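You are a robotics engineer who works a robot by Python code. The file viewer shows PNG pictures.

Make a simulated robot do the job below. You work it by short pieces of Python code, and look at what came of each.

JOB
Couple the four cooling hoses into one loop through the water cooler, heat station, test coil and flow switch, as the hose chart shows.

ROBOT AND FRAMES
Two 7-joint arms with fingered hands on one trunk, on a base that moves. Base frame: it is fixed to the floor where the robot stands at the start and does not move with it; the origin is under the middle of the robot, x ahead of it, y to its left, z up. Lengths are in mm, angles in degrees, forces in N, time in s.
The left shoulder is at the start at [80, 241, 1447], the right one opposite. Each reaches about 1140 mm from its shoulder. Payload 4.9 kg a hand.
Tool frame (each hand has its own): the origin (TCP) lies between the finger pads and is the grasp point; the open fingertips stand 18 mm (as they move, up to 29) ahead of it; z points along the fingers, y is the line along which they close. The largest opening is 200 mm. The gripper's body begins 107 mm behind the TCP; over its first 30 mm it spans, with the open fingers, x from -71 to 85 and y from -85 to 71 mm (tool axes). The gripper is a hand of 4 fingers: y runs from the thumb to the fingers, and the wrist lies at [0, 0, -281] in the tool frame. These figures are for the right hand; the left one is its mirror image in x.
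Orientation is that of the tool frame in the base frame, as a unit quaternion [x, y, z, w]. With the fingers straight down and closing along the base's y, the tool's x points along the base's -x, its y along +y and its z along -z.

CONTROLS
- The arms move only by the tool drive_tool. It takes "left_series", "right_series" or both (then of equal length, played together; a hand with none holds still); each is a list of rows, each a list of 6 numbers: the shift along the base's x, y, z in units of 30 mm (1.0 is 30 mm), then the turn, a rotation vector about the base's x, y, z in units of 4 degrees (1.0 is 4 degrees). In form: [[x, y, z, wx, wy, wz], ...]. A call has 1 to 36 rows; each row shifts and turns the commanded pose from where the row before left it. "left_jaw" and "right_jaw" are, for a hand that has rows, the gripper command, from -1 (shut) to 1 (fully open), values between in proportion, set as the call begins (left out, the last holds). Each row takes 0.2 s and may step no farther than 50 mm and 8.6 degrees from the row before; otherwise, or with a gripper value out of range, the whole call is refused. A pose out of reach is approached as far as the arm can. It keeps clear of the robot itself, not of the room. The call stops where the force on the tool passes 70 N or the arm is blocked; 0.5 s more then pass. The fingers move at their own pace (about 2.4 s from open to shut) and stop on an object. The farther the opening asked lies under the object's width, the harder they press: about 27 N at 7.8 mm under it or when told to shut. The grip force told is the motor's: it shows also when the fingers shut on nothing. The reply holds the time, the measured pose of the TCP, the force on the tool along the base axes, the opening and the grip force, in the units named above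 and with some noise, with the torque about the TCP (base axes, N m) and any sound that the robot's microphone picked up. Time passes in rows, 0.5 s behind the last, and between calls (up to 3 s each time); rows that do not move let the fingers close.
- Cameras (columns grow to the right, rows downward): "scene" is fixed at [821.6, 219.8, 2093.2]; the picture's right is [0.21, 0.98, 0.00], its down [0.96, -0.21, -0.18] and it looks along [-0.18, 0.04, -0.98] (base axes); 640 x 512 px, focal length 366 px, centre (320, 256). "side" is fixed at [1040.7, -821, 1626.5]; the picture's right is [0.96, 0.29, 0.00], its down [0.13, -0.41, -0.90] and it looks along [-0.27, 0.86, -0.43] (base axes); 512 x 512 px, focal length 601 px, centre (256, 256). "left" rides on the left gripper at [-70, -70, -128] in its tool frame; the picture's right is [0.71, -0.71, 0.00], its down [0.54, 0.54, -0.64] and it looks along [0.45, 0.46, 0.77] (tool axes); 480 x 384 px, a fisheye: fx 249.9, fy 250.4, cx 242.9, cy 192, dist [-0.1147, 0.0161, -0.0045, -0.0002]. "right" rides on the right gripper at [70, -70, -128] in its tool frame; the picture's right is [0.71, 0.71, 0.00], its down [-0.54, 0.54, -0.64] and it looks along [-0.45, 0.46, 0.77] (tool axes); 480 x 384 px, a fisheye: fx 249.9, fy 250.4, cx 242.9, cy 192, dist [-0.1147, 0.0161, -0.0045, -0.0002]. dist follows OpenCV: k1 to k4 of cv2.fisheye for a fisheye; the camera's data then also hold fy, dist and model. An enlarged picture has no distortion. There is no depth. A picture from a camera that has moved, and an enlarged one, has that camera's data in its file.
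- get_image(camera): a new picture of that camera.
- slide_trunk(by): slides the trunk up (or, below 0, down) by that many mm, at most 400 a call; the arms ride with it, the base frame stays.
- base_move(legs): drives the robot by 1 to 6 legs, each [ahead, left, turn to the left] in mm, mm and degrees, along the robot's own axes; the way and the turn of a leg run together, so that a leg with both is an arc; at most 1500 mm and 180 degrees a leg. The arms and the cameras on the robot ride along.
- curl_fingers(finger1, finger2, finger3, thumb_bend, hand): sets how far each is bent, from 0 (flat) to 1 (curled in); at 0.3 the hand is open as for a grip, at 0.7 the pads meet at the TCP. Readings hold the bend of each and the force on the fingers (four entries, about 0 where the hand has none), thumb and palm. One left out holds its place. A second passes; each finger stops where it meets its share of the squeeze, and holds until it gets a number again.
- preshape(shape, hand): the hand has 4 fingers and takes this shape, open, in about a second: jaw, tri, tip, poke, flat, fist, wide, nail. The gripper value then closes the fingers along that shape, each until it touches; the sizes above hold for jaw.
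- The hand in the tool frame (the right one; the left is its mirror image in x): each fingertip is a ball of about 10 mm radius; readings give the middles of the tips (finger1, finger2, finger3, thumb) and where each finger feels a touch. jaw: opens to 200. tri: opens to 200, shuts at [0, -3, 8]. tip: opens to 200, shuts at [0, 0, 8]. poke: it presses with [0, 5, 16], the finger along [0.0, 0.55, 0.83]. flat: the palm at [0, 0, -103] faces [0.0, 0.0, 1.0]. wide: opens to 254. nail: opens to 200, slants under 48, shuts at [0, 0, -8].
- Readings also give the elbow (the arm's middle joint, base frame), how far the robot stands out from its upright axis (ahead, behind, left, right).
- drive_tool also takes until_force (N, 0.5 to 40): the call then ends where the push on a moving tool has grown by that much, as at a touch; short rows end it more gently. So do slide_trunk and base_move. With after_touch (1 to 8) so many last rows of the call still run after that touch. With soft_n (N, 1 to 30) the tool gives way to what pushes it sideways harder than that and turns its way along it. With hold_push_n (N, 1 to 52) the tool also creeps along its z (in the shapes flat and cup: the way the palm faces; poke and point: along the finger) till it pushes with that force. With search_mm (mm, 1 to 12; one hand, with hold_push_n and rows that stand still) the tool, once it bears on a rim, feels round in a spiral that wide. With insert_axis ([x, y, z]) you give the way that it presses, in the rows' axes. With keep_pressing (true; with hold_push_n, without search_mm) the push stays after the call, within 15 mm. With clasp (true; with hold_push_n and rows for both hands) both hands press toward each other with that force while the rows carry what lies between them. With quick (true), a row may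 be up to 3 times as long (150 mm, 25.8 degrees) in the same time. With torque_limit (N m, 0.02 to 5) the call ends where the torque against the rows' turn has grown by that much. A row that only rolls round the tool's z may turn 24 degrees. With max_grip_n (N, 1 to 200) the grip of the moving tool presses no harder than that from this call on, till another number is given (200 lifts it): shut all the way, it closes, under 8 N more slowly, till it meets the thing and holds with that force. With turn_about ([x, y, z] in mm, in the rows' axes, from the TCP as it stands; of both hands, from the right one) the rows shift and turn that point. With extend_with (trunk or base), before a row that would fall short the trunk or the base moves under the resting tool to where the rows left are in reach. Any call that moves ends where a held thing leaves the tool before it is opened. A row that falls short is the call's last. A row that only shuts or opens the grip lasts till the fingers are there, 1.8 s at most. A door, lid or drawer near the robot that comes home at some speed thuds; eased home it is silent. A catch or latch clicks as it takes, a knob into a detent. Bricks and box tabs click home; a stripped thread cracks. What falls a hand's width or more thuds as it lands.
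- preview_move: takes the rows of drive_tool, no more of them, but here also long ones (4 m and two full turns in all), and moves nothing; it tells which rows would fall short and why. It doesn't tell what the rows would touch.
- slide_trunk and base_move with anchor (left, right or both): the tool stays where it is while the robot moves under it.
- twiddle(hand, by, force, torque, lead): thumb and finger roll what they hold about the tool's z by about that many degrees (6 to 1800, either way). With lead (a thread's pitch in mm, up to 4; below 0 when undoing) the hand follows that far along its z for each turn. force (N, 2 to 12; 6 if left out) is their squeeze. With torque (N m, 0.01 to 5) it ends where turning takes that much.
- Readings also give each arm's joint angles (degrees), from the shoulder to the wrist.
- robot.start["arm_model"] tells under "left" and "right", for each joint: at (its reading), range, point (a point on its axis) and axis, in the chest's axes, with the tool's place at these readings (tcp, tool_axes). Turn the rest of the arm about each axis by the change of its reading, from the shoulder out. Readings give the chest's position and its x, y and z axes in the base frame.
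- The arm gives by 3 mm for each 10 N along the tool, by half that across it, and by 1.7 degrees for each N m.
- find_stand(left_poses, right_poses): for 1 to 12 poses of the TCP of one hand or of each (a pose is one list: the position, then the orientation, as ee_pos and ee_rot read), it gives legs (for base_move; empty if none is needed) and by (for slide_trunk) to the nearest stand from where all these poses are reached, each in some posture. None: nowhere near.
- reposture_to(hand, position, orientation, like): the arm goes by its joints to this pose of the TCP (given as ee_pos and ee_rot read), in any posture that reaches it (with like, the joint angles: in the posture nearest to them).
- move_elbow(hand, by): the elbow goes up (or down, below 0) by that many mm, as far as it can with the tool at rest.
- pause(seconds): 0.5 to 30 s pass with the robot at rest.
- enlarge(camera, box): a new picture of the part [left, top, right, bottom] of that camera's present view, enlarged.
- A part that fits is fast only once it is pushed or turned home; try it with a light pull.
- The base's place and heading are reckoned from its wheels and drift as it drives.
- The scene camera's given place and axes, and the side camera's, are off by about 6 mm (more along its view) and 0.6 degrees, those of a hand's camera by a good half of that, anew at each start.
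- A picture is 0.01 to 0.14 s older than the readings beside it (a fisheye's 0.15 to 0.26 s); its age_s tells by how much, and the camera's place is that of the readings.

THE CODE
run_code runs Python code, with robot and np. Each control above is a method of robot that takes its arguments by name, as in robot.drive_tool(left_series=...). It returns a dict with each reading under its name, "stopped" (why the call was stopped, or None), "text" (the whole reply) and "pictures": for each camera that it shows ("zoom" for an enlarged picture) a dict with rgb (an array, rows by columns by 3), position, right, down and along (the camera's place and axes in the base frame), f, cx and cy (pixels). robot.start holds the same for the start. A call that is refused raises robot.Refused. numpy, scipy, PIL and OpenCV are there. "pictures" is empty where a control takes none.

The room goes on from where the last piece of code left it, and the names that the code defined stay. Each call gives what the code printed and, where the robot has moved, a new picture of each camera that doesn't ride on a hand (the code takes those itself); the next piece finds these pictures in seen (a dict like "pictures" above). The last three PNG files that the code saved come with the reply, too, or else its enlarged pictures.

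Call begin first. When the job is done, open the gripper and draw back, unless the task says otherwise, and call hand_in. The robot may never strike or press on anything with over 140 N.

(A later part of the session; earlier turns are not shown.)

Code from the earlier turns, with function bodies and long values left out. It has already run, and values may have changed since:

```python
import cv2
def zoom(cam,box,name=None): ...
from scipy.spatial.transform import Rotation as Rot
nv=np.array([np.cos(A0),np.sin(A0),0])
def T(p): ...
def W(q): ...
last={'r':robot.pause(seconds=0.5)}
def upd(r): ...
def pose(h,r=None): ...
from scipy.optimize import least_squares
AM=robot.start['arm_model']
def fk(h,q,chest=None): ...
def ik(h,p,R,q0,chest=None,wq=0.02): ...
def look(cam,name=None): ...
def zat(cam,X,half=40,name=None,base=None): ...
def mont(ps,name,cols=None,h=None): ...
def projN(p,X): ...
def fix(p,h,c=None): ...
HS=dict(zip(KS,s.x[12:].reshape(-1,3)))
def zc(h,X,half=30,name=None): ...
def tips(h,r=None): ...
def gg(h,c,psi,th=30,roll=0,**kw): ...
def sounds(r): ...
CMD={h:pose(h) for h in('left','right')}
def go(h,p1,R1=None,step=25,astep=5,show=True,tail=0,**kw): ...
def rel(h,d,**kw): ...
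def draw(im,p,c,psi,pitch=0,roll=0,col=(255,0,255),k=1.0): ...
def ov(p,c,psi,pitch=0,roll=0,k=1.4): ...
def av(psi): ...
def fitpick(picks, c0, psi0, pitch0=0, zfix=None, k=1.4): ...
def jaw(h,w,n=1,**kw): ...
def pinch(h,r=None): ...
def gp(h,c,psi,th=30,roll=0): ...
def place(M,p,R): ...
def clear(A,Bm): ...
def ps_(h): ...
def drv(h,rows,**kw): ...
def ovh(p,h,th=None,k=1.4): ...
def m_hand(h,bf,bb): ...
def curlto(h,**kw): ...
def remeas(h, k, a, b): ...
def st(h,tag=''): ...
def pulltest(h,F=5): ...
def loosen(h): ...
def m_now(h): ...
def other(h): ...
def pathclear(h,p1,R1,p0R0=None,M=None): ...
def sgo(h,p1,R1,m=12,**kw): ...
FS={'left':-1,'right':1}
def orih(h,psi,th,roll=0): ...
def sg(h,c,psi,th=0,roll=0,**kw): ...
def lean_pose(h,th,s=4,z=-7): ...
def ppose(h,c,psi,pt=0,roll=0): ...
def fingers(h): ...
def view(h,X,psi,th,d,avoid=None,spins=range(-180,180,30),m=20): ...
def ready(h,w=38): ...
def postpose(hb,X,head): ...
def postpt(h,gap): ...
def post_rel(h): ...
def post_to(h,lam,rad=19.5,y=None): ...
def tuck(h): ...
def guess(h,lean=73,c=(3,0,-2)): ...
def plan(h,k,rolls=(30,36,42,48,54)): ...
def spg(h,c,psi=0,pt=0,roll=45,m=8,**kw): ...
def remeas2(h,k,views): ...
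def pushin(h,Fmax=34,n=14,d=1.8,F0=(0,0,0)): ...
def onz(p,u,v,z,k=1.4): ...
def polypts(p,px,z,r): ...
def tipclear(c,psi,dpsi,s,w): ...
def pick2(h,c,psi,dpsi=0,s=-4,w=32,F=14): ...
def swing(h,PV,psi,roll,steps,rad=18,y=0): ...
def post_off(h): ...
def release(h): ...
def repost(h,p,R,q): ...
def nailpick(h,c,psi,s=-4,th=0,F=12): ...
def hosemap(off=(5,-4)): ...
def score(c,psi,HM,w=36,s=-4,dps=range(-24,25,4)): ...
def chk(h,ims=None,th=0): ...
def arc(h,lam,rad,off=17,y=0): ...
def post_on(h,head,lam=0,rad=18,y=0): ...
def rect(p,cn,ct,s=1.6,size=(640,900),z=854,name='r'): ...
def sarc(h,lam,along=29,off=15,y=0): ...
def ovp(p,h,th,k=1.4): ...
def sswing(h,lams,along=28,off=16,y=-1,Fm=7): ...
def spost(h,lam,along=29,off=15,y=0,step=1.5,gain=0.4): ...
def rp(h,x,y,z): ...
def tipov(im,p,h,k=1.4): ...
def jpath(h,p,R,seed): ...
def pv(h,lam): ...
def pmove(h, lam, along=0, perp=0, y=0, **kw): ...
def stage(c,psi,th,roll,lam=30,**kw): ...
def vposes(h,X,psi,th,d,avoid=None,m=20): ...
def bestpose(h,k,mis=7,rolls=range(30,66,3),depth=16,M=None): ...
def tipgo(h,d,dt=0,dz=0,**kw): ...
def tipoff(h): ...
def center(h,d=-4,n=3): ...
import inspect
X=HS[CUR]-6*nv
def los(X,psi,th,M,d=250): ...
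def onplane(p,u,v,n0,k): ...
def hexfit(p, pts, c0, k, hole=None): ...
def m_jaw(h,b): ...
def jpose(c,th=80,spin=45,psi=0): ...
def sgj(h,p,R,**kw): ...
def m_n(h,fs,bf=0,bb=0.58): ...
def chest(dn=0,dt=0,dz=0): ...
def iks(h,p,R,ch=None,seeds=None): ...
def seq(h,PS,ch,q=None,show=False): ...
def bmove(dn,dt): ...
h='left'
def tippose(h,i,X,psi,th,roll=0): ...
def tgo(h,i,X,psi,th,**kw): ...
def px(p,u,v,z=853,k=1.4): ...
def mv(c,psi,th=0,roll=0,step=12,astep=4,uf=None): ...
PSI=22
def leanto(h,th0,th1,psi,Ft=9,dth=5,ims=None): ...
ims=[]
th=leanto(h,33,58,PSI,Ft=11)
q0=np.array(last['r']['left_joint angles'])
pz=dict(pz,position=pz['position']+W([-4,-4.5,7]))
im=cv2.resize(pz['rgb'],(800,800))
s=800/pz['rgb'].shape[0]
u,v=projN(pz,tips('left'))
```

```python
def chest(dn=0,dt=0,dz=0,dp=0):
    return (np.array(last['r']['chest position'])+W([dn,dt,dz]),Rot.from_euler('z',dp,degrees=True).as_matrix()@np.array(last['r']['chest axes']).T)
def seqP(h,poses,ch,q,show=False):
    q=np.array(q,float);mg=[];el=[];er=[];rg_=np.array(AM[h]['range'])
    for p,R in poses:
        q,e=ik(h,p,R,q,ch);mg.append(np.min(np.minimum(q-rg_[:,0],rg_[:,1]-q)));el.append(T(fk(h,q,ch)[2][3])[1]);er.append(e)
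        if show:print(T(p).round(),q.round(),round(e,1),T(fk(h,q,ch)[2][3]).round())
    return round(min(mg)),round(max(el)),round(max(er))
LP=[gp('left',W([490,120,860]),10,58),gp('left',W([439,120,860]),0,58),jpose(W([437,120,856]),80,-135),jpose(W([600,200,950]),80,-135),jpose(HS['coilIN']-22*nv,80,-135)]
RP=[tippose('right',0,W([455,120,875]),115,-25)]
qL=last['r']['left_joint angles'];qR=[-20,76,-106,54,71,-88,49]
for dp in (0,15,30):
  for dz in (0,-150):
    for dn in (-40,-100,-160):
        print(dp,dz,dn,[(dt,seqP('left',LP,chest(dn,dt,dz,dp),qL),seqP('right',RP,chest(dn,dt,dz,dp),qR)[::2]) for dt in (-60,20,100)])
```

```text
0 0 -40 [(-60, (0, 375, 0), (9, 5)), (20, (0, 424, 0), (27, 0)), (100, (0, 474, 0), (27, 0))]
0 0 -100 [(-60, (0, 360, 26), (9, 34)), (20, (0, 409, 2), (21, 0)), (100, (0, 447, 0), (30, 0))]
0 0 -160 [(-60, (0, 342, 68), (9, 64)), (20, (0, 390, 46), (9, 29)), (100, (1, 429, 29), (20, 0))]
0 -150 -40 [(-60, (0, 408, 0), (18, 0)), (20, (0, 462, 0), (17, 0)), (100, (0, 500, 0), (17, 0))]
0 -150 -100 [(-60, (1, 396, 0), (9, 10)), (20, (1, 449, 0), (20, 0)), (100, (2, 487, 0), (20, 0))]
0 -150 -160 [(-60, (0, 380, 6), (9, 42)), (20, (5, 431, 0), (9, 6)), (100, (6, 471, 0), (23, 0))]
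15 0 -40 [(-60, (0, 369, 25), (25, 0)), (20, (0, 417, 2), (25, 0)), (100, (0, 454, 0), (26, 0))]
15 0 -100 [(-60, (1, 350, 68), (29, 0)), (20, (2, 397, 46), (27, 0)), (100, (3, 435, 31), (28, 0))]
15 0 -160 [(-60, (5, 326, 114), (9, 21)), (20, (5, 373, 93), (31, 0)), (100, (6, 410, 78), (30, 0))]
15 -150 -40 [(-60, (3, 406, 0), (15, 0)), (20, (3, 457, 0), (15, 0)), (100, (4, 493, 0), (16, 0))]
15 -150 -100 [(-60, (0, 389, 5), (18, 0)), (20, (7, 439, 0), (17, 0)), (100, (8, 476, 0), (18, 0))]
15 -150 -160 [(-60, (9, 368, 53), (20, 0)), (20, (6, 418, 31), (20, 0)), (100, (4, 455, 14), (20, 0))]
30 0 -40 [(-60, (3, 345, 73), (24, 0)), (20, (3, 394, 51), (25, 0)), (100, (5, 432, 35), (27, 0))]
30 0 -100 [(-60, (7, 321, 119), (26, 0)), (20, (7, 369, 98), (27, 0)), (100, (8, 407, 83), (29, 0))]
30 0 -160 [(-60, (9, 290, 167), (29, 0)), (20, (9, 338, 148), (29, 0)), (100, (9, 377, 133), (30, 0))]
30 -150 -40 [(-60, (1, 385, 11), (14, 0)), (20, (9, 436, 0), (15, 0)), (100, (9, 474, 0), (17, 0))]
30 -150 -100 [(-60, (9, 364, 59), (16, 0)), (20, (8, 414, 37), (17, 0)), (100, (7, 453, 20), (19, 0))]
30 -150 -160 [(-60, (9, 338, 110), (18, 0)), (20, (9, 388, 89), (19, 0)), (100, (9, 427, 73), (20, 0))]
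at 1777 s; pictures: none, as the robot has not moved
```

```python
LP=[gp('left',W([439,120,860]),0,58),jpose(W([400,120,960]),80,-135),jpose(W([437,120,856]),80,-135)]
for dp in (0,20):
  for dz in (0,-150,-280):
    for dn in (-100,-160,-220):
        print(dp,dz,dn,[(dt,seqP('left',LP,chest(dn,dt,dz,dp),qL),seqP('right',RP,chest(dn,dt,dz,dp),qR)[::2]) for dt in (-20,50,120)])
seqP('left',LP,chest(-160,50,-150,0),qL,True)
```

```text
0 0 -100 [(-20, (0, 411, 0), (9, 15)), (50, (0, 445, 0), (31, 0)), (120, (0, 455, 0), (30, 0))]
0 0 -160 [(-20, (0, 382, 0), (9, 46)), (50, (0, 409, 0), (9, 17)), (120, (2, 437, 0), (30, 0))]
0 0 -220 [(-20, (2, 361, 0), (9, 79)), (50, (3, 391, 0), (9, 51)), (120, (5, 413, 0), (9, 26))]
0 -150 -100 [(-20, (0, 423, 0), (21, 0)), (50, (0, 462, 0), (20, 0)), (120, (2, 493, 0), (20, 0))]
0 -150 -160 [(-20, (4, 407, 0), (9, 23)), (50, (4, 445, 0), (24, 0)), (120, (6, 477, 0), (23, 0))]
0 -150 -220 [(-20, (7, 388, 0), (9, 57)), (50, (7, 423, 0), (9, 28)), (120, (9, 456, 0), (9, 2))]
0 -280 -100 [(-20, (1, 431, 0), (13, 0)), (50, (0, 479, 10), (12, 0)), (120, (0, 511, 9), (12, 0))]
0 -280 -160 [(-20, (8, 414, 0), (9, 18)), (50, (6, 462, 0), (15, 0)), (120, (6, 496, 0), (15, 0))]
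0 -280 -220 [(-20, (14, 392, 0), (9, 52)), (50, (14, 441, 0), (9, 23)), (120, (15, 477, 0), (19, 0))]
20 0 -100 [(-20, (3, 388, 0), (27, 0)), (50, (4, 419, 0), (27, 0)), (120, (6, 440, 0), (28, 0))]
20 0 -160 [(-20, (7, 366, 0), (30, 0)), (50, (7, 397, 0), (30, 0)), (120, (9, 419, 0), (30, 0))]
20 0 -220 [(-20, (9, 340, 0), (9, 19)), (50, (10, 371, 0), (29, 0)), (120, (11, 394, 0), (33, 0))]
20 -150 -100 [(-20, (8, 416, 0), (17, 0)), (50, (8, 448, 0), (17, 0)), (120, (10, 477, 0), (18, 0))]
20 -150 -160 [(-20, (10, 396, 0), (19, 0)), (50, (11, 428, 0), (19, 0)), (120, (12, 454, 0), (20, 0))]
20 -150 -220 [(-20, (12, 372, 0), (23, 0)), (50, (13, 406, 0), (22, 0)), (120, (14, 430, 0), (23, 0))]
20 -280 -100 [(-20, (11, 422, 0), (9, 0)), (50, (10, 465, 0), (9, 0)), (120, (10, 496, 0), (10, 0))]
20 -280 -160 [(-20, (18, 403, 0), (11, 0)), (50, (18, 442, 0), (11, 0)), (120, (18, 475, 0), (12, 0))]
20 -280 -220 [(-20, (19, 382, 0), (15, 0)), (50, (20, 421, 0), (14, 0)), (120, (21, 449, 0), (14, 0))]
[446. 120. 856.] [  59.   81. -126.  118.   -4.  -59.   13.] 0.0 [  41.  445. 1202.]
[392. 120. 961.] [  55.   91. -139.  130.  -29.  -82.  -10.] 0.0 [  66.  437. 1273.]
[429. 120. 857.] [  51.   81. -143.  114.  -34.  -78.   -5.] 0.0 [  84.  408. 1197.]
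at 1777 s; pictures: none, as the robot has not moved
```

```python
def ikm(h,p,R,q0,ch=None):
    rg=np.array(AM[h]['range']);q0=np.array(q0,float)
    def f(q):
        a,b,c=fk(h,q,ch);mg=np.minimum(q-rg[:,0],rg[:,1]-q)
        return np.r_[a-p,np.degrees(Rot.from_matrix(b@R.T).as_rotvec())*5,(q-q0)*0.004,np.maximum(0,35-mg)**2*0.001]
    s=least_squares(f,np.clip(q0,rg[:,0]+1,rg[:,1]-1),bounds=(rg[:,0],rg[:,1]),max_nfev=60)
    return s.x,np.linalg.norm(s.fun[:6])
p,R=LP[2]
for dp,dz,dn,dt in [(0,0,-100,50),(0,-120,-100,50),(0,-120,-160,80),(0,-200,-160,80),(15,-120,-120,50),(15,-120,-180,50),(15,-200,-180,50)]:
    ch=chest(dn,dt,dz,dp);q,e=ikm('left',p,R,[75,60,-135,105,-55,-55,0],ch);q2,e2=ikm('right',*RP[0],qR,ch);q3,e3=ikm('left',*LP[0],qL,ch)
    print(dp,dz,dn,dt,q.round(),round(e,1),T(fk('left',q,ch)[2][3]).round(),'|',q3.round(),T(fk('left',q3,ch)[2][3]).round(),'|',q2.round(),round(e2,1))
```

```text
0 0 -100 50 [  86.   45. -138.   99.  -67.  -48.  -22.] 0.0 [-103.  378. 1106.] | [  79.   51. -128.  108.  -21.  -49.   -7.] [ -56.  407. 1145.] | [ -21.   76. -106.   37.   73.  -84.   39.] 0.0
0 -120 -100 50 [  85.   54. -135.  117.  -51.  -54.  -35.] 0.0 [ -91.  428. 1039.] | [  76.   62. -123.  123.  -10.  -59.   -9.] [ -26.  451. 1094.] | [ -16.   88. -110.   51.   82.  -90.   43.] 0.0
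0 -120 -160 80 [  76.   51. -126.  111.  -47.  -54.  -37.] 0.0 [ -98.  429. 1023.] | [  63.   67. -120.  115.   -6.  -60.   -1.] [   3.  458. 1130.] | [ -18.   86. -109.   37.   81.  -88.   32.] 0.0
0 -200 -160 80 [  73.   58. -123.  120.  -37.  -60.  -42.] 0.0 [-75. 458. 987.] | [  60.   78. -118.  122.    3.  -64.    4.] [  36.  474. 1137.] | [ -16.   92. -108.   42.   83.  -92.   32.] 0.0
15 -120 -120 50 [  62.   49. -123.  108.  -46.  -48.  -40.] 0.0 [-130.  404. 1013.] | [  47.   68. -119.  112.   -4.  -57.   -0.] [ -13.  443. 1143.] | [   5.   92. -115.   67.   86.  -87.   52.] 0.0
15 -120 -180 50 [  49.   56. -119.  100.  -42.  -51.  -30.] 0.0 [-108.  405. 1057.] | [  40.   72. -118.  103.   -0.  -52.    4.] [ -25.  420. 1172.] | [   1.   89. -113.   51.   84.  -88.   41.] 0.0
15 -200 -180 50 [  50.   62. -117.  109.  -32.  -55.  -36.] 0.0 [ -96.  431. 1021.] | [  44.   72. -108.  110.    8.  -57.  -10.] [ -45.  437. 1092.] | [   3.   96. -114.   55.   90.  -91.   41.] 0.0
at 1777 s; pictures: none, as the robot has not moved
```

```python
drv(h,[[0]*6]*3,left_jaw=-1,max_grip_n=12)
rel(h,[0,0,7],step=2,show=False);ps_(h)
pv_=pinch(h);print(T(pv_))
gg(h,W([478,120,867]),0,56,step=3,astep=2.5,tail=1);ps_(h)
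sg('right',W([480,-250,1150]),98,0)
def anch(dn=0,dt=0,dz=0,hand='left'):
    if dz: r=upd(robot.slide_trunk(by=dz,anchor=hand));sounds(r)
    if dn or dt: r=upd(robot.base_move(legs=[[dn,dt,0]],anchor=hand));sounds(r)
    for k in('left','right'):CMD[k]=pose(k)
    x=r['robot x, y, heading'];print('base',T(np.array([x[0],x[1],0]))[:2],x[2],r['stopped'],T(pinch('left')),T(pinch('right')),r['left_joint angles'],T(r['left_elbow']));ps_(h)
anch(-160,80);anch(dz=-120)
mont([zc(h,pinch(h),50),cv2.resize(zat('scene',pinch(h),14)['rgb'],(480,480))],'a')
```

```text
left tips [-2.3, 17.6, -7.3] [0.2, -14.3, -8.1] F [0.0, 6.3, 0.0, 0.0, 6.8, 0.0] w 11.0 touch [None, [-3.9, 11.4, -6.5], None, [-2.2, -6.8, -6.1]] ext [-0.28  0.3   0.4 ]
[492.11 118.31 863.87]
left t 1781.1 pinch [477.68 117.58 866.27] err [-1.03 -0.87 -0.53] 0.2 F [-0.34  0.22 -0.1 ] elb [  99.  424. 1257.] q [  73.   70. -143.  116.  -26.  -57.   18.]
left tips [0.3, 17.4, -6.5] [0.2, -14.3, -8.1] F [0.0, 5.4, 0.0, 0.0, 5.5, 0.1] w 11.4 touch [None, [-3.4, 11.0, -6.1], None, [0.2, -7.9, -2.2]] ext [-0.34  0.22 -0.1 ]
right t 1782.9 pinch [ 475.14 -250.62 1152.  ] err [-4.73 -0.45  2.2 ] 0.1 F [-0.5  -0.03 -0.7 ] elb [ 335. -641. 1376.] q [ 32.  80. -85. 110.  82. -98.  68.]
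base [-292.01 -115.85] 32.0 None [481.59 115.85 868.67] [ 320.66 -170.47 1151.8 ] [52.4, 66.7, -127.3, 98.9, -10.9, -53.8, 13.8] [  66.86  417.67 1243.3 ]
left tips [1.4, 15.9, -8.0] [0.2, -14.3, -8.1] F [0.0, 13.6, 0.0, 0.0, 11.6, 0.0] w 10.9 touch [None, [-2.2, 10.9, -2.0], None, [-4.9, -7.2, 1.6]] ext [0.03 0.22 4.5 ]
base [-291.92 -115.91] 32.0 None [480.85 116.32 867.96] [ 320.52 -172.53 1032.8 ] [54.2, 77.2, -122.5, 112.2, 0.2, -59.4, 9.4] [  76.87  448.13 1207.5 ]
left tips [-0.1, 15.5, -7.4] [0.2, -14.3, -8.1] F [0.0, 7.7, 0.0, 0.0, 5.9, 0.0] w 10.4 touch [None, [-4.3, 11.1, -2.6], None, [-4.8, -6.5, 1.4]] ext [0.35 1.09 2.8 ]
at 1790 s; pictures: scene, side, a.png
```

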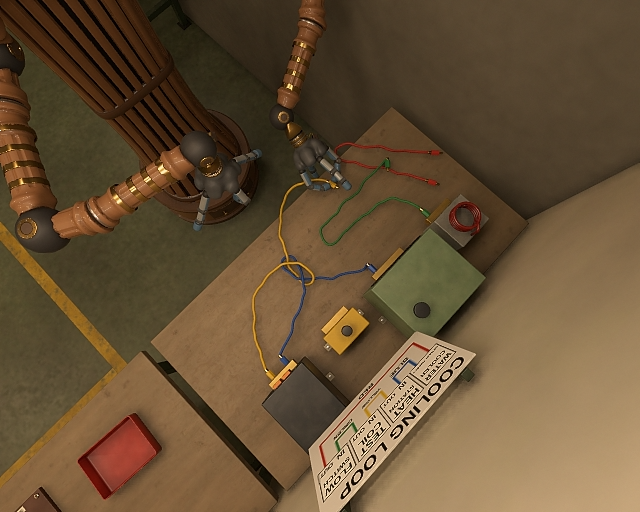

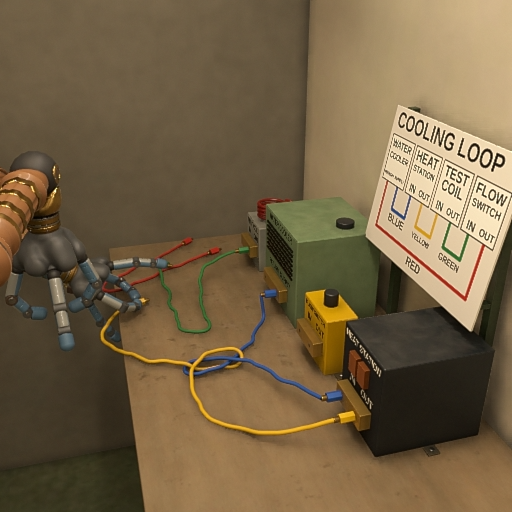

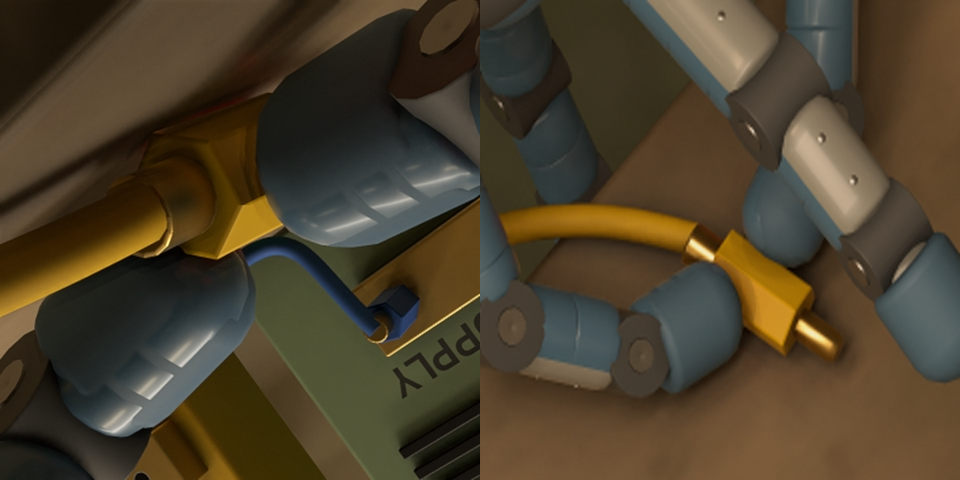

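```python
rel(h,[0,0,-1.5],step=1.5,tail=1,show=False);ps_(h)
hb='right'
print(last['r']['right_fingertips'])
p,R=tippose(hb,0,W([520,70,960]),115,-25)
print(pathclear(hb,p,R));q=jpath(hb,p,R,last['r']['right_joint angles'])
pm=(CMD[hb][0]+p)/2+W([0,0,40])
sgo(hb,p,R,step=20)
p,R=tippose(hb,0,W([500,112,895]),115,-25);print(pathclear(hb,p,R));sgo(hb,p,R,step=8,m=8,tail=2)
X=W([490,117,865])
mont([cv2.resize(zc(hb,X,40)['rgb'],(600,600)),cv2.resize(zat('scene',X,14)['rgb'],(600,600)),cv2.resize(zat('side',X,22)['rgb'],(600,600))],'a')
```

```text
left tips [-0.1, 15.5, -7.4] [-0.3, -13.1, -7.4] F [0.0, 12.8, 0.1, 0.0, 10.5, 0.0] w 10.4 touch [None, [-4.1, 11.0, -1.7], None, [-4.0, -6.8, 0.6]] ext [ 1.78 -0.2   4.2 ]
[[146.3, -0.3, -13.2], [0.1, 28.9, -7.8], [-144.1, 0.0, -11.6], [-0.4, -29.2, -7.8]]
(('table', 98.3), np.float64(29.7))
[-17.  87. -97.  28.  72. -92.  19.] 0.07 [ 201. -199. 1302.] dev 52 clear 86.5 other 26
right t 1794.4 pinch [ 573.01  -49.39 1016.74] err [-4.21  2.91 -0.27] 0.2 F [-0.48  0.55  0.3 ] elb [ 210. -227. 1305.] q [-13.  88. -97.  35.  72. -94.  23.]
(('table', 33.3), np.float64(3.7))
Traceback (most recent call last):
  File "code256", line 8, in <module>
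    p,R=tippose(hb,0,W([500,112,895]),115,-25);print(pathclear(hb,p,R));sgo(hb,p,R,step=8,m=8,tail=2)
                                                                        ~~~^^^^^^^^^^^^^^^^^^^^^^^^^^
  File "code79", line 18, in sgo
    if e[1]<m or o<m: raise RuntimeError(f'path too tight {e} other hand {o}')
                      ^^^^^^^^^^^^^^^^^^^^^^^^^^^^^^^^^^^^^^^^^^^^^^^^^^^^^^^^
RuntimeError: path too tight ('table', 33.3) other hand 3.7
at 1794 s; pictures: scene, side
```

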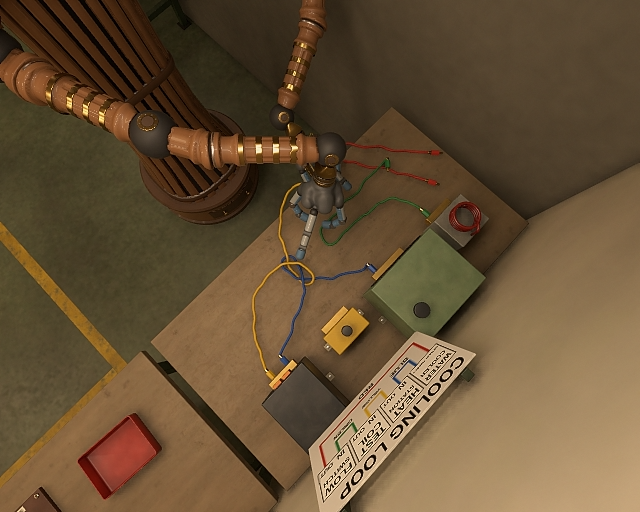

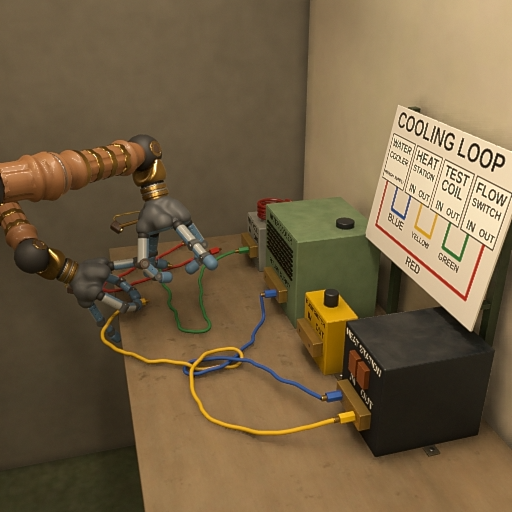

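```python
HP=(105,-12)
for X_ in ([515,70,930],[500,105,892]):
    p,R=tippose(hb,0,W(X_),*HP);print(pathclear(hb,p,R));sgo(hb,p,R,step=8,m=8,tail=2)
X=W([490,117,865])
print(T(tips(hb)[0]))
mont([cv2.resize(zc(hb,X,40)['rgb'],(600,600)),cv2.resize(zat('scene',X,14)['rgb'],(600,600)),cv2.resize(zat('side',X,22)['rgb'],(600,600))],'a')
```

```text
(('table', 66.7), np.float64(28.5))
right t 1797.4 pinch [551.76 -68.41 954.25] err [-0.78  0.95 -0.91] 0.5 F [-0.41 -0.81 -0.2 ] elb [ 224. -290. 1270.] q [ -5.  83. -91.  43.  75. -91.  33.]
(('table', 28.7), np.float64(5.2))
Traceback (most recent call last):
  File "code257", line 3, in <module>
    p,R=tippose(hb,0,W(X_),*HP);print(pathclear(hb,p,R));sgo(hb,p,R,step=8,m=8,tail=2)
                                                         ~~~^^^^^^^^^^^^^^^^^^^^^^^^^^
  File "code79", line 18, in sgo
    if e[1]<m or o<m: raise RuntimeError(f'path too tight {e} other hand {o}')
                      ^^^^^^^^^^^^^^^^^^^^^^^^^^^^^^^^^^^^^^^^^^^^^^^^^^^^^^^^
RuntimeError: path too tight ('table', 28.7) other hand 5.2
at 1797 s; pictures: scene, side
```

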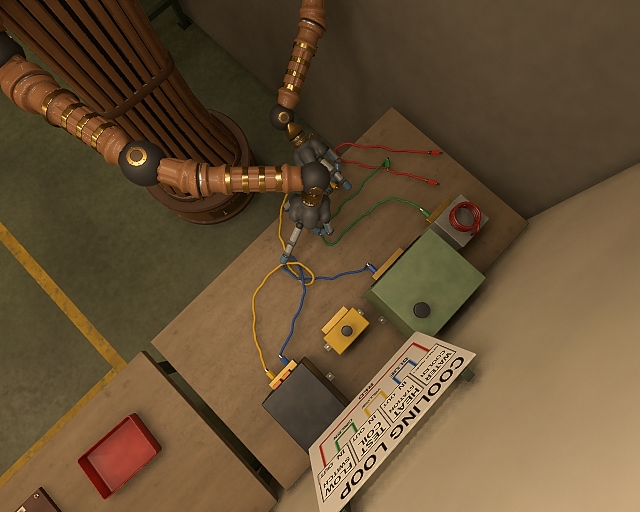

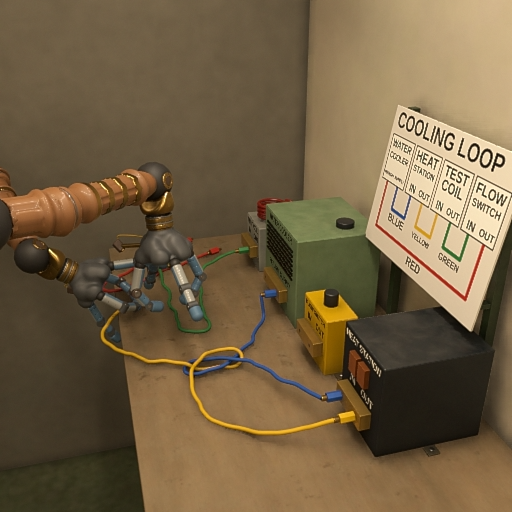

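```python
tgo(hb,0,W([505,113,897]),*HP,step=6,tail=2,until_force=3)
X=W([492,117,868])
print(T(tips(hb)[0]),[T(x).round(1) for x in tips(h)])
pa=zc(hb,X,40);pb=zat('scene',X,14);pc=zc(h,X,50)
mont([cv2.resize(pa['rgb'],(600,600)),cv2.resize(pb['rgb'],(600,600)),cv2.resize(pc['rgb'],(600,600))],'a')
```

```text
right t 1800.1 pinch [540.77 -26.58 921.65] err [-1.77 -0.21 -0.51] 0.5 F [ 0.75  0.23 -0.7 ] elb [ 208. -237. 1252.] q [-11.  80. -90.  35.  74. -89.  32.]
[503.81 112.84 895.72] [array([429.7, 116.8, 763.6]), array([482.2, 100.3, 867.4]), array([558.9, 115.2, 954.9]), array([481.5, 129.7, 867.4])]
at 1800 s; pictures: scene, side, a.png
```

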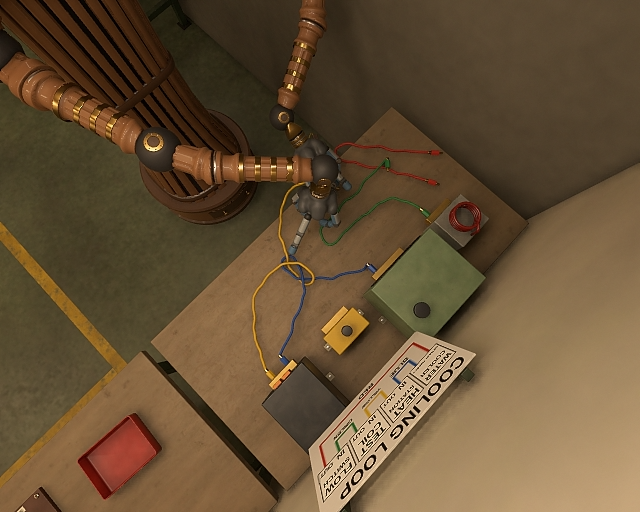

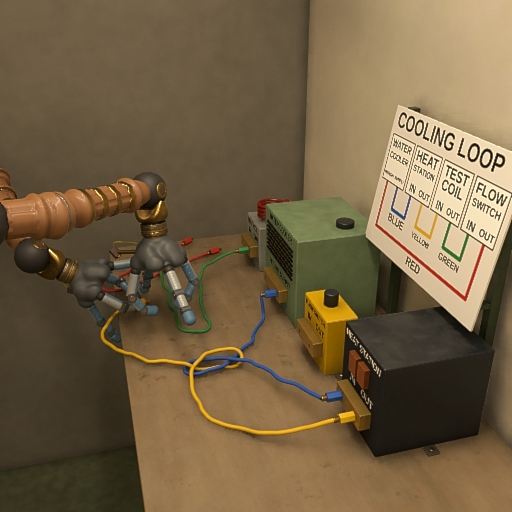

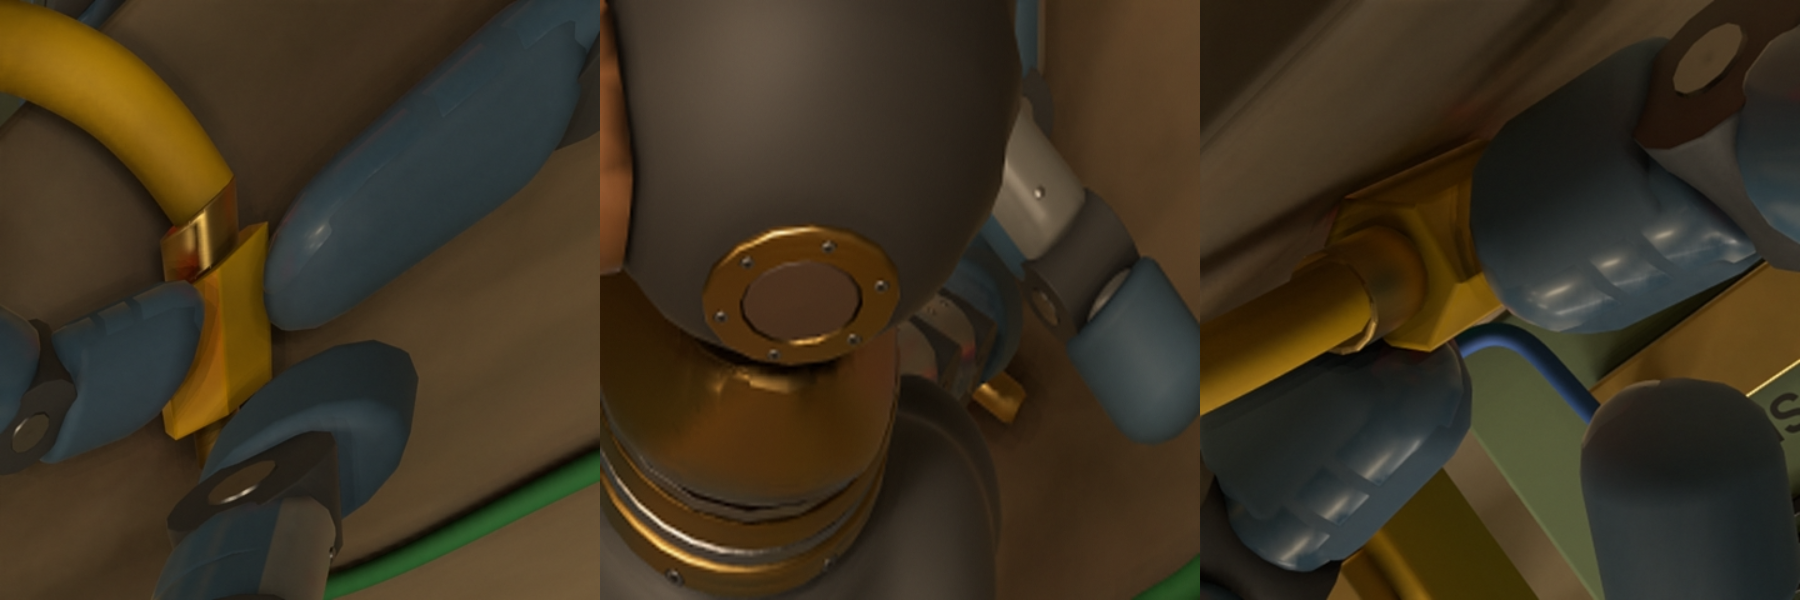

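```python
pa=zc(hb,X,35)
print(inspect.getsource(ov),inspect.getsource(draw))
c,psi,_=fitpick([(zc(hb,X,40),200,205,-24)],W([486,116,856]),0,zfix=856,k=1.25)
im=ov(pa,c,psi,0)
def dot(im,p,X,col=(0,255,0),k=1.4,r=4):
    u,v=projN(p,np.atleast_2d(X))
    for a,b in zip(np.atleast_1d(u),np.atleast_1d(v)):cv2.circle(im,(int(a*k),int(b*k)),r,col,-1)
    return im
dot(im,pa,tips(hb)[0]);dot(im,pa,tips(h)[[1,3]],(255,0,0))
im2=cv2.resize(pc['rgb'],(672,672));dot(im2,pc,tips(hb)[0]);dot(im2,pc,tips(h)[[1,3]],(255,0,0))
mont([im,im2],'a')
```

```text
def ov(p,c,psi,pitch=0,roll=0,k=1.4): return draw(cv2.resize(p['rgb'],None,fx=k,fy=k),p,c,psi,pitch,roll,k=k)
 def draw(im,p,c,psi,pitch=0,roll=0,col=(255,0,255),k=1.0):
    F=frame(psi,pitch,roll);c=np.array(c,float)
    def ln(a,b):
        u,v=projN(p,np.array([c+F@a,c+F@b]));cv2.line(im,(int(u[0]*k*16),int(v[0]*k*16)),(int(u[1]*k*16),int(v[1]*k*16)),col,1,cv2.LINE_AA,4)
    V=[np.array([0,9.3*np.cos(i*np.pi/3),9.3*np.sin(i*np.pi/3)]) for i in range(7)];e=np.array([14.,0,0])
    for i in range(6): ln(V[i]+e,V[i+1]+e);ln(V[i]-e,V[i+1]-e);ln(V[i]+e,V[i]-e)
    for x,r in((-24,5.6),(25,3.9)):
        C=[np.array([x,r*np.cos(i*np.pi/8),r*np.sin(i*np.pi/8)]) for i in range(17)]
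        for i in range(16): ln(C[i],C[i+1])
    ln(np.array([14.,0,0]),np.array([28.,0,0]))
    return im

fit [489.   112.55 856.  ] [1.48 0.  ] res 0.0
at 1800 s; pictures: a.png
```

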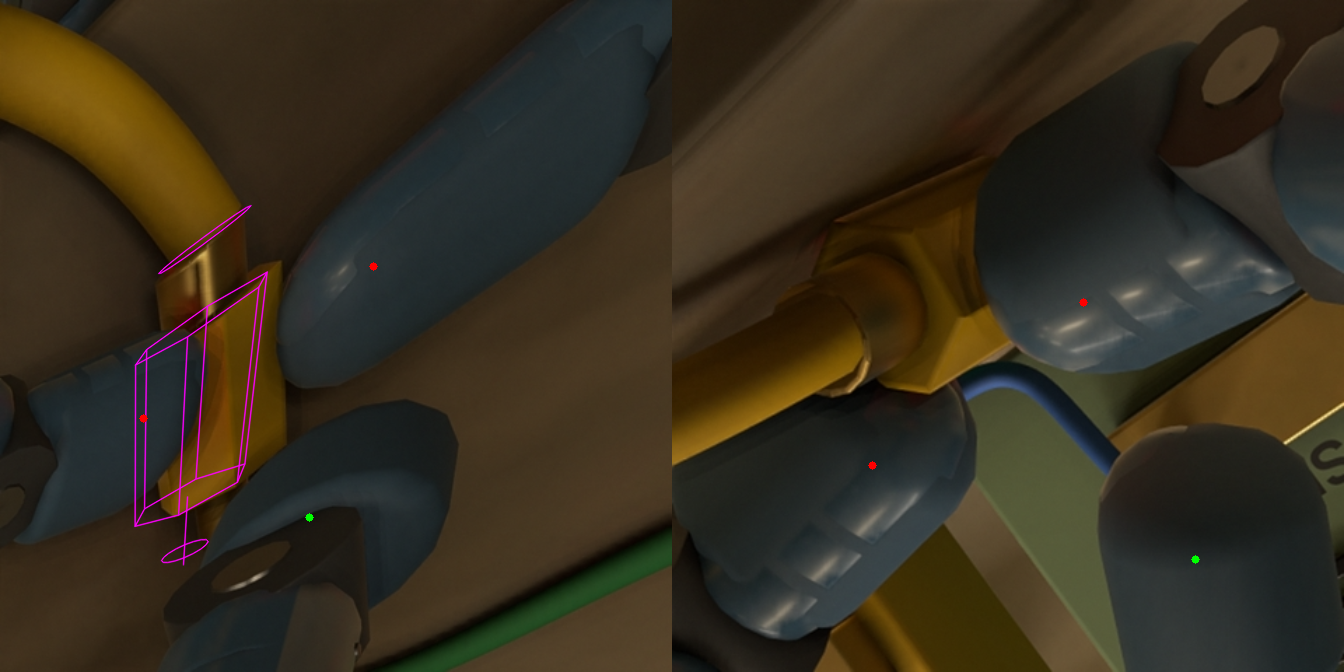

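```python
c,psi,_=fitpick([(pa,203,243,-24),(pa,222,468,14)],c,psi,zfix=856)
tg=c+10.5*av(psi);print(T(tg))
im=ov(pa,c,psi,0)
tgo(hb,0,[tg[0],tg[1],884],*HP,step=3,tail=2,show=False)
d=tg-tips(hb)[0];rel(hb,[T(d)[0],T(d)[1],0],step=2,tail=1,show=False);print(T(tips(hb)[0]))
r=rel(hb,[0,0,-14],step=1,until_force=2,show=False);print(T(tips(hb)[0]),r['right_finger forces'],r['right_touch'],T(r['right_ft_force']));ps_(h)
pa=zc(hb,X,35);pc=zc(h,X,50)
mont([im,dot(cv2.resize(pa['rgb'],(672,672)),pa,tips(hb)[0]),cv2.resize(pc['rgb'],(550,550))],'a')
```

```text
fit [488.3  116.23 855.96] [10.49 -0.41] res 0.48
[498.63 118.14 855.96]
[496.78 116.35 881.92]
  >> ["stopped in row 8 (right hand): the force on the tool changed by as much as was asked; the commanded pose now lies on the row's line, as far along as the tool got"]
[497.53 118.38 877.43] [1.2, 0.0, 0.1, 0.1, 0.0, 0.0] [[146.2, 0.1, -5.7], None, None, None] [-0.03 -0.22  1.3 ]
left tips [0.9, 15.9, -8.1] [-0.7, -13.9, -8.2] F [0.0, 13.1, 0.0, 0.0, 10.6, 0.1] w 10.4 touch [None, [-3.5, 11.4, -2.1], None, [-5.1, -7.3, 1.2]] ext [-0.02 -0.94  3.7 ]
at 1805 s; pictures: scene, side
```

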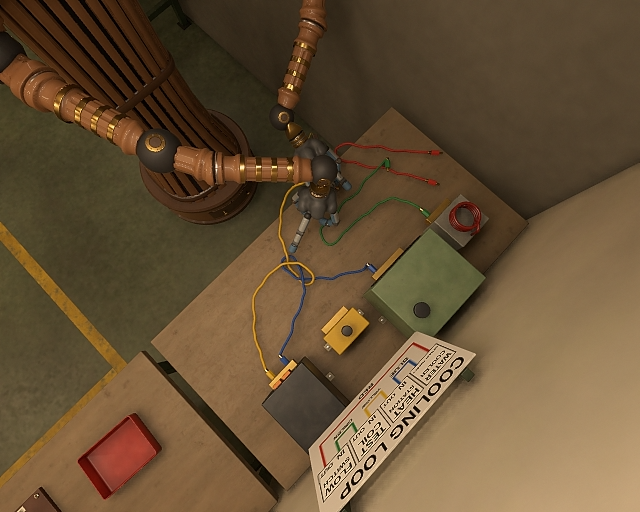

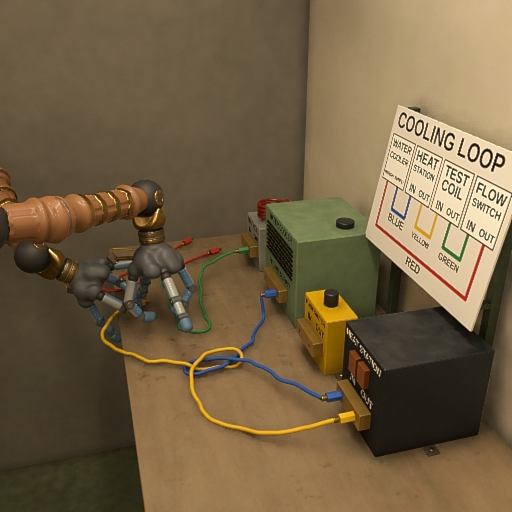

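```python
def press(hb,Ft=5,n=8):
    for i in range(n):
        F=T(last['r'].get(hb+'_mean force',last['r'][hb+'_ft_force']))
        if abs(F[2]-Ft)<0.8:break
        rel(hb,[np.clip(F[0]*0.3,-1,1),np.clip(F[1]*0.3,-1,1),np.clip((F[2]-Ft)*0.6,-2,2)],step=1.5,tail=2,show=False)
    r=last['r'];print('press',T(tips(hb)[0]),r[hb+'_finger forces'],r[hb+'_touch'],T(r.get(hb+'_mean force',r[hb+'_ft_force'])))
press(hb,4.5);ps_(h)
pa=zc(hb,X,35);pc=zc(h,X,50)
mont([dot(cv2.resize(pa['rgb'],(672,672)),pa,tips(hb)[0]),cv2.resize(pc['rgb'],(672,672))],'a')
```

```text
press [497.24 116.88 877.14] [3.7, 0.0, 0.1, 0.0, 0.1, 0.1] [[144.2, -0.5, -5.2], None, None, None] [0.17 1.49 4.68]
left tips [0.9, 16.4, -8.4] [0.3, -13.7, -8.3] F [0.0, 11.7, 0.0, 0.0, 11.4, 0.0] w 10.1 touch [None, [-1.9, 11.1, -0.3], None, [-3.7, -5.6, 0.3]] ext [-0.01 -0.31  3.97]
at 1812 s; pictures: scene, side, a.png
```

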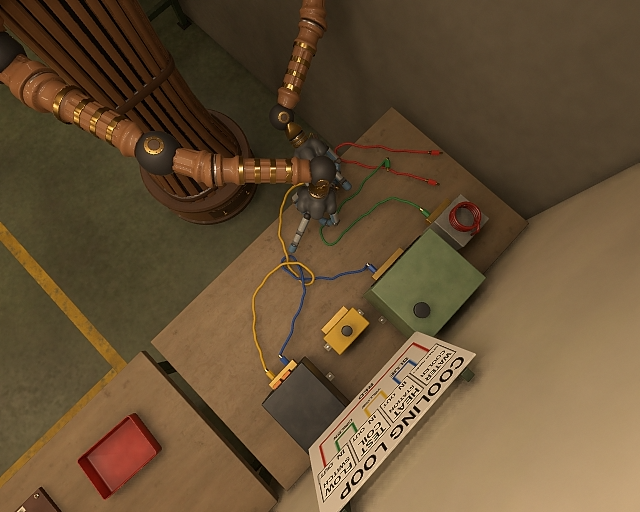

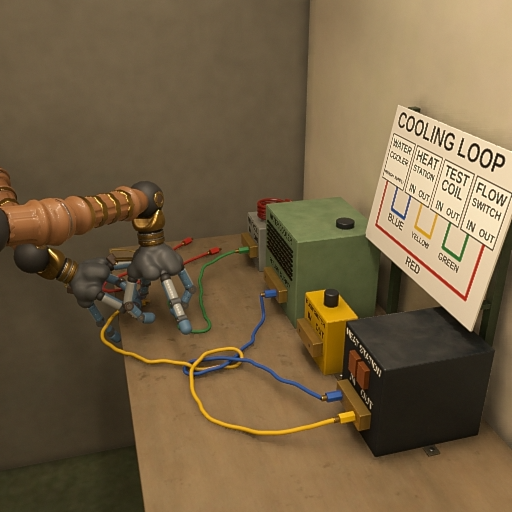

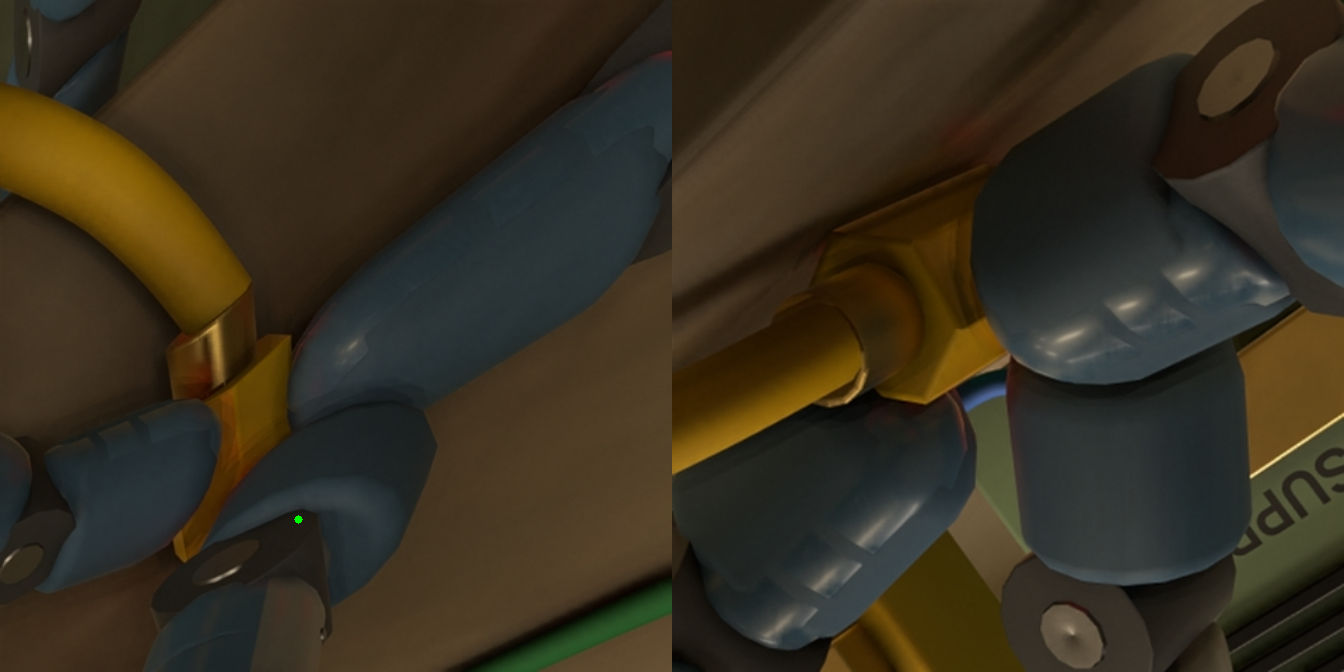

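```python
jaw(h,36,5,max_grip_n=200);ps_(h)
rel(h,[-22,4,8],step=4,until_force=4,show=False)
press(hb,4.5)
rel(h,[-50,25,70],step=10,until_force=4,show=False)
print([T(x).round() for x in tips(h)]);ps_(h)
X=W([488,117,862])
pa=zc(hb,X,50);pc=zc(h,X,60)
mont([dot(cv2.resize(pa['rgb'],(672,672)),pa,tips(hb)[0]),cv2.resize(pc['rgb'],(672,672))],'a')
```

```text
left tips [-0.2, 28.0, -8.2] [0.4, -26.9, -8.1] F [0.0, 0.0, 0.0, 0.0, 0.5, 0.0] w 35.7 touch [None, None, None, [-5.5, -19.6, 1.6]] ext [-0.33  0.28  1.  ]
press [497.85 117.26 859.21] [3.2, 0.1, 0.1, 0.1, 0.0, 0.0] [[146.0, 0.1, -4.7], None, None, None] [0.36 0.31 2.45]
  >> ['the left forearm leant on something, up to 80 N', 'hardest press of base, trunk or arm so far: 78 N', 'stopped in row 9 (left hand): the arm was blocked (forearm on something outside); the commanded pose is now the measured one']
[array([331., 135., 824.]), array([413., 105., 942.]), array([ 491.,  130., 1065.]), array([414., 160., 942.])]
left tips [-0.2, 28.0, -8.2] [0.1, -27.2, -8.3] F [0.0, 0.0, 0.1, 0.1, 0.1, 0.1] w 36.3 touch None ext [-0.78 -0.09 -0.6 ]
at 1829 s; hardest press of base, trunk or arm so far: 78 N; pictures: scene, side, a.png
```

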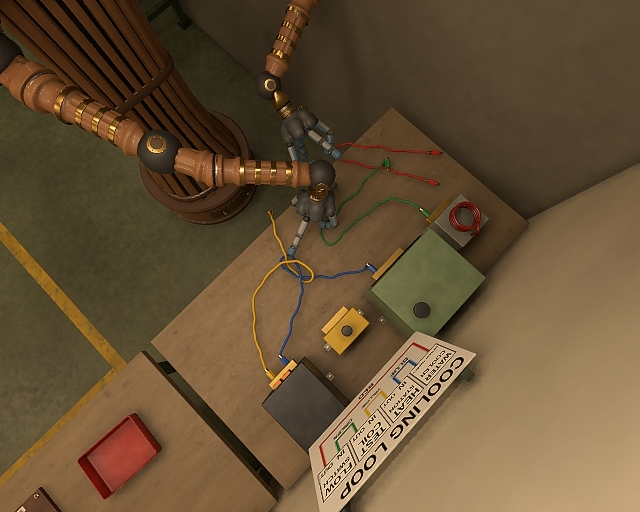

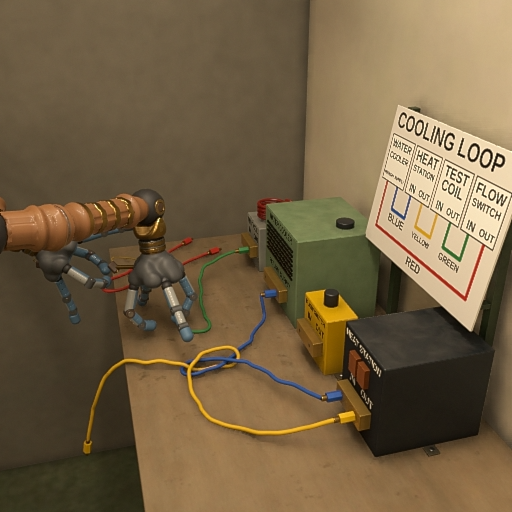

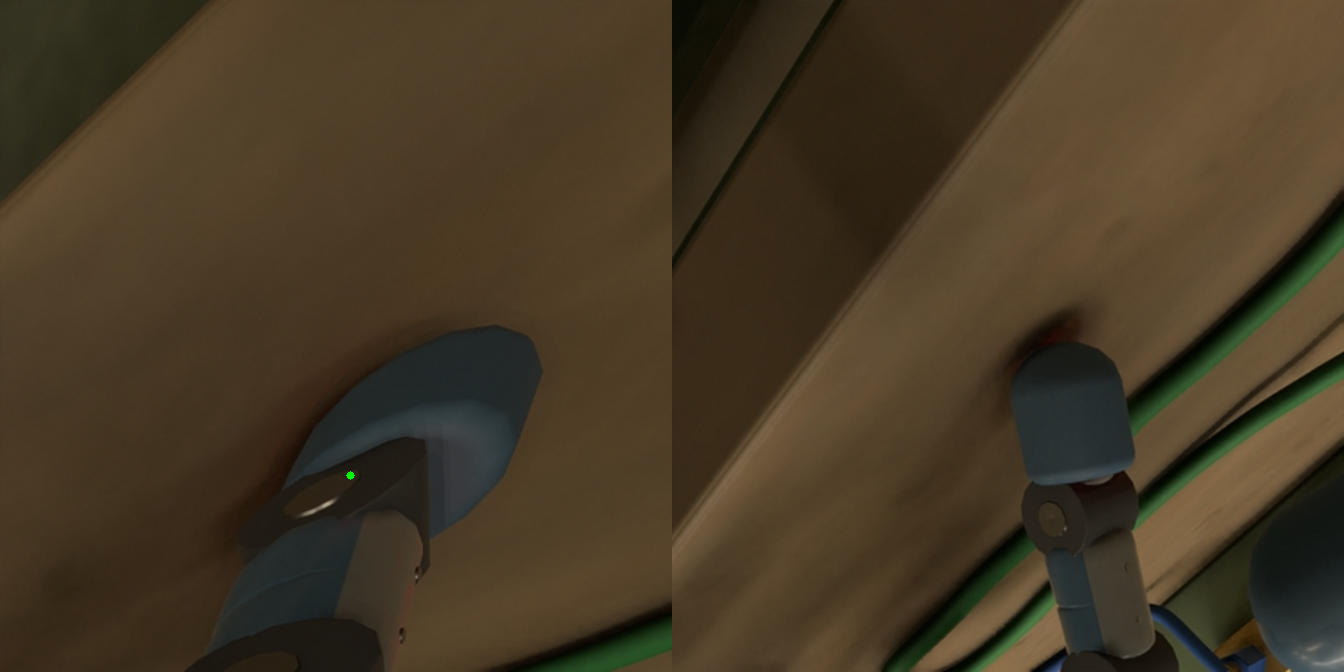

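```python
r=last['r'];print(T(r['left_elbow']),r['left_joint angles'],r['stands out'],r['robot x, y, heading'],T(np.array(r['chest position'])))
pts=fk('left',np.array(r['left_joint angles']))[2];print([T(x).round() for x in pts])
a=robot.get_image(camera='scene')['pictures']['scene'];b=robot.get_image(camera='side')['pictures']['side']
c=look('left')
mont([cv2.resize(a['rgb'],(960,768)),cv2.resize(b['rgb'],(768,768))],'a')
```

```text
[  34.99  496.19 1259.9 ] [62.4, 84.3, -121.4, 128.4, 3.5, -64.4, 8.0] [917.0, 300.0, 695.0, 337.0] [-181.4, -256.5, 31.9] [-284.21 -118.53 1320.8 ]
[array([-206.,  118., 1432.]), array([-206.,  119., 1322.]), array([-142.,  236., 1309.]), array([  38.,  490., 1257.]), array([ 108.,  388., 1195.]), array([ 183.,  136., 1097.]), array([ 242.,  135., 1058.])]
at 1830 s; hardest press of base, trunk or arm so far: 78 N; pictures: a.png
```

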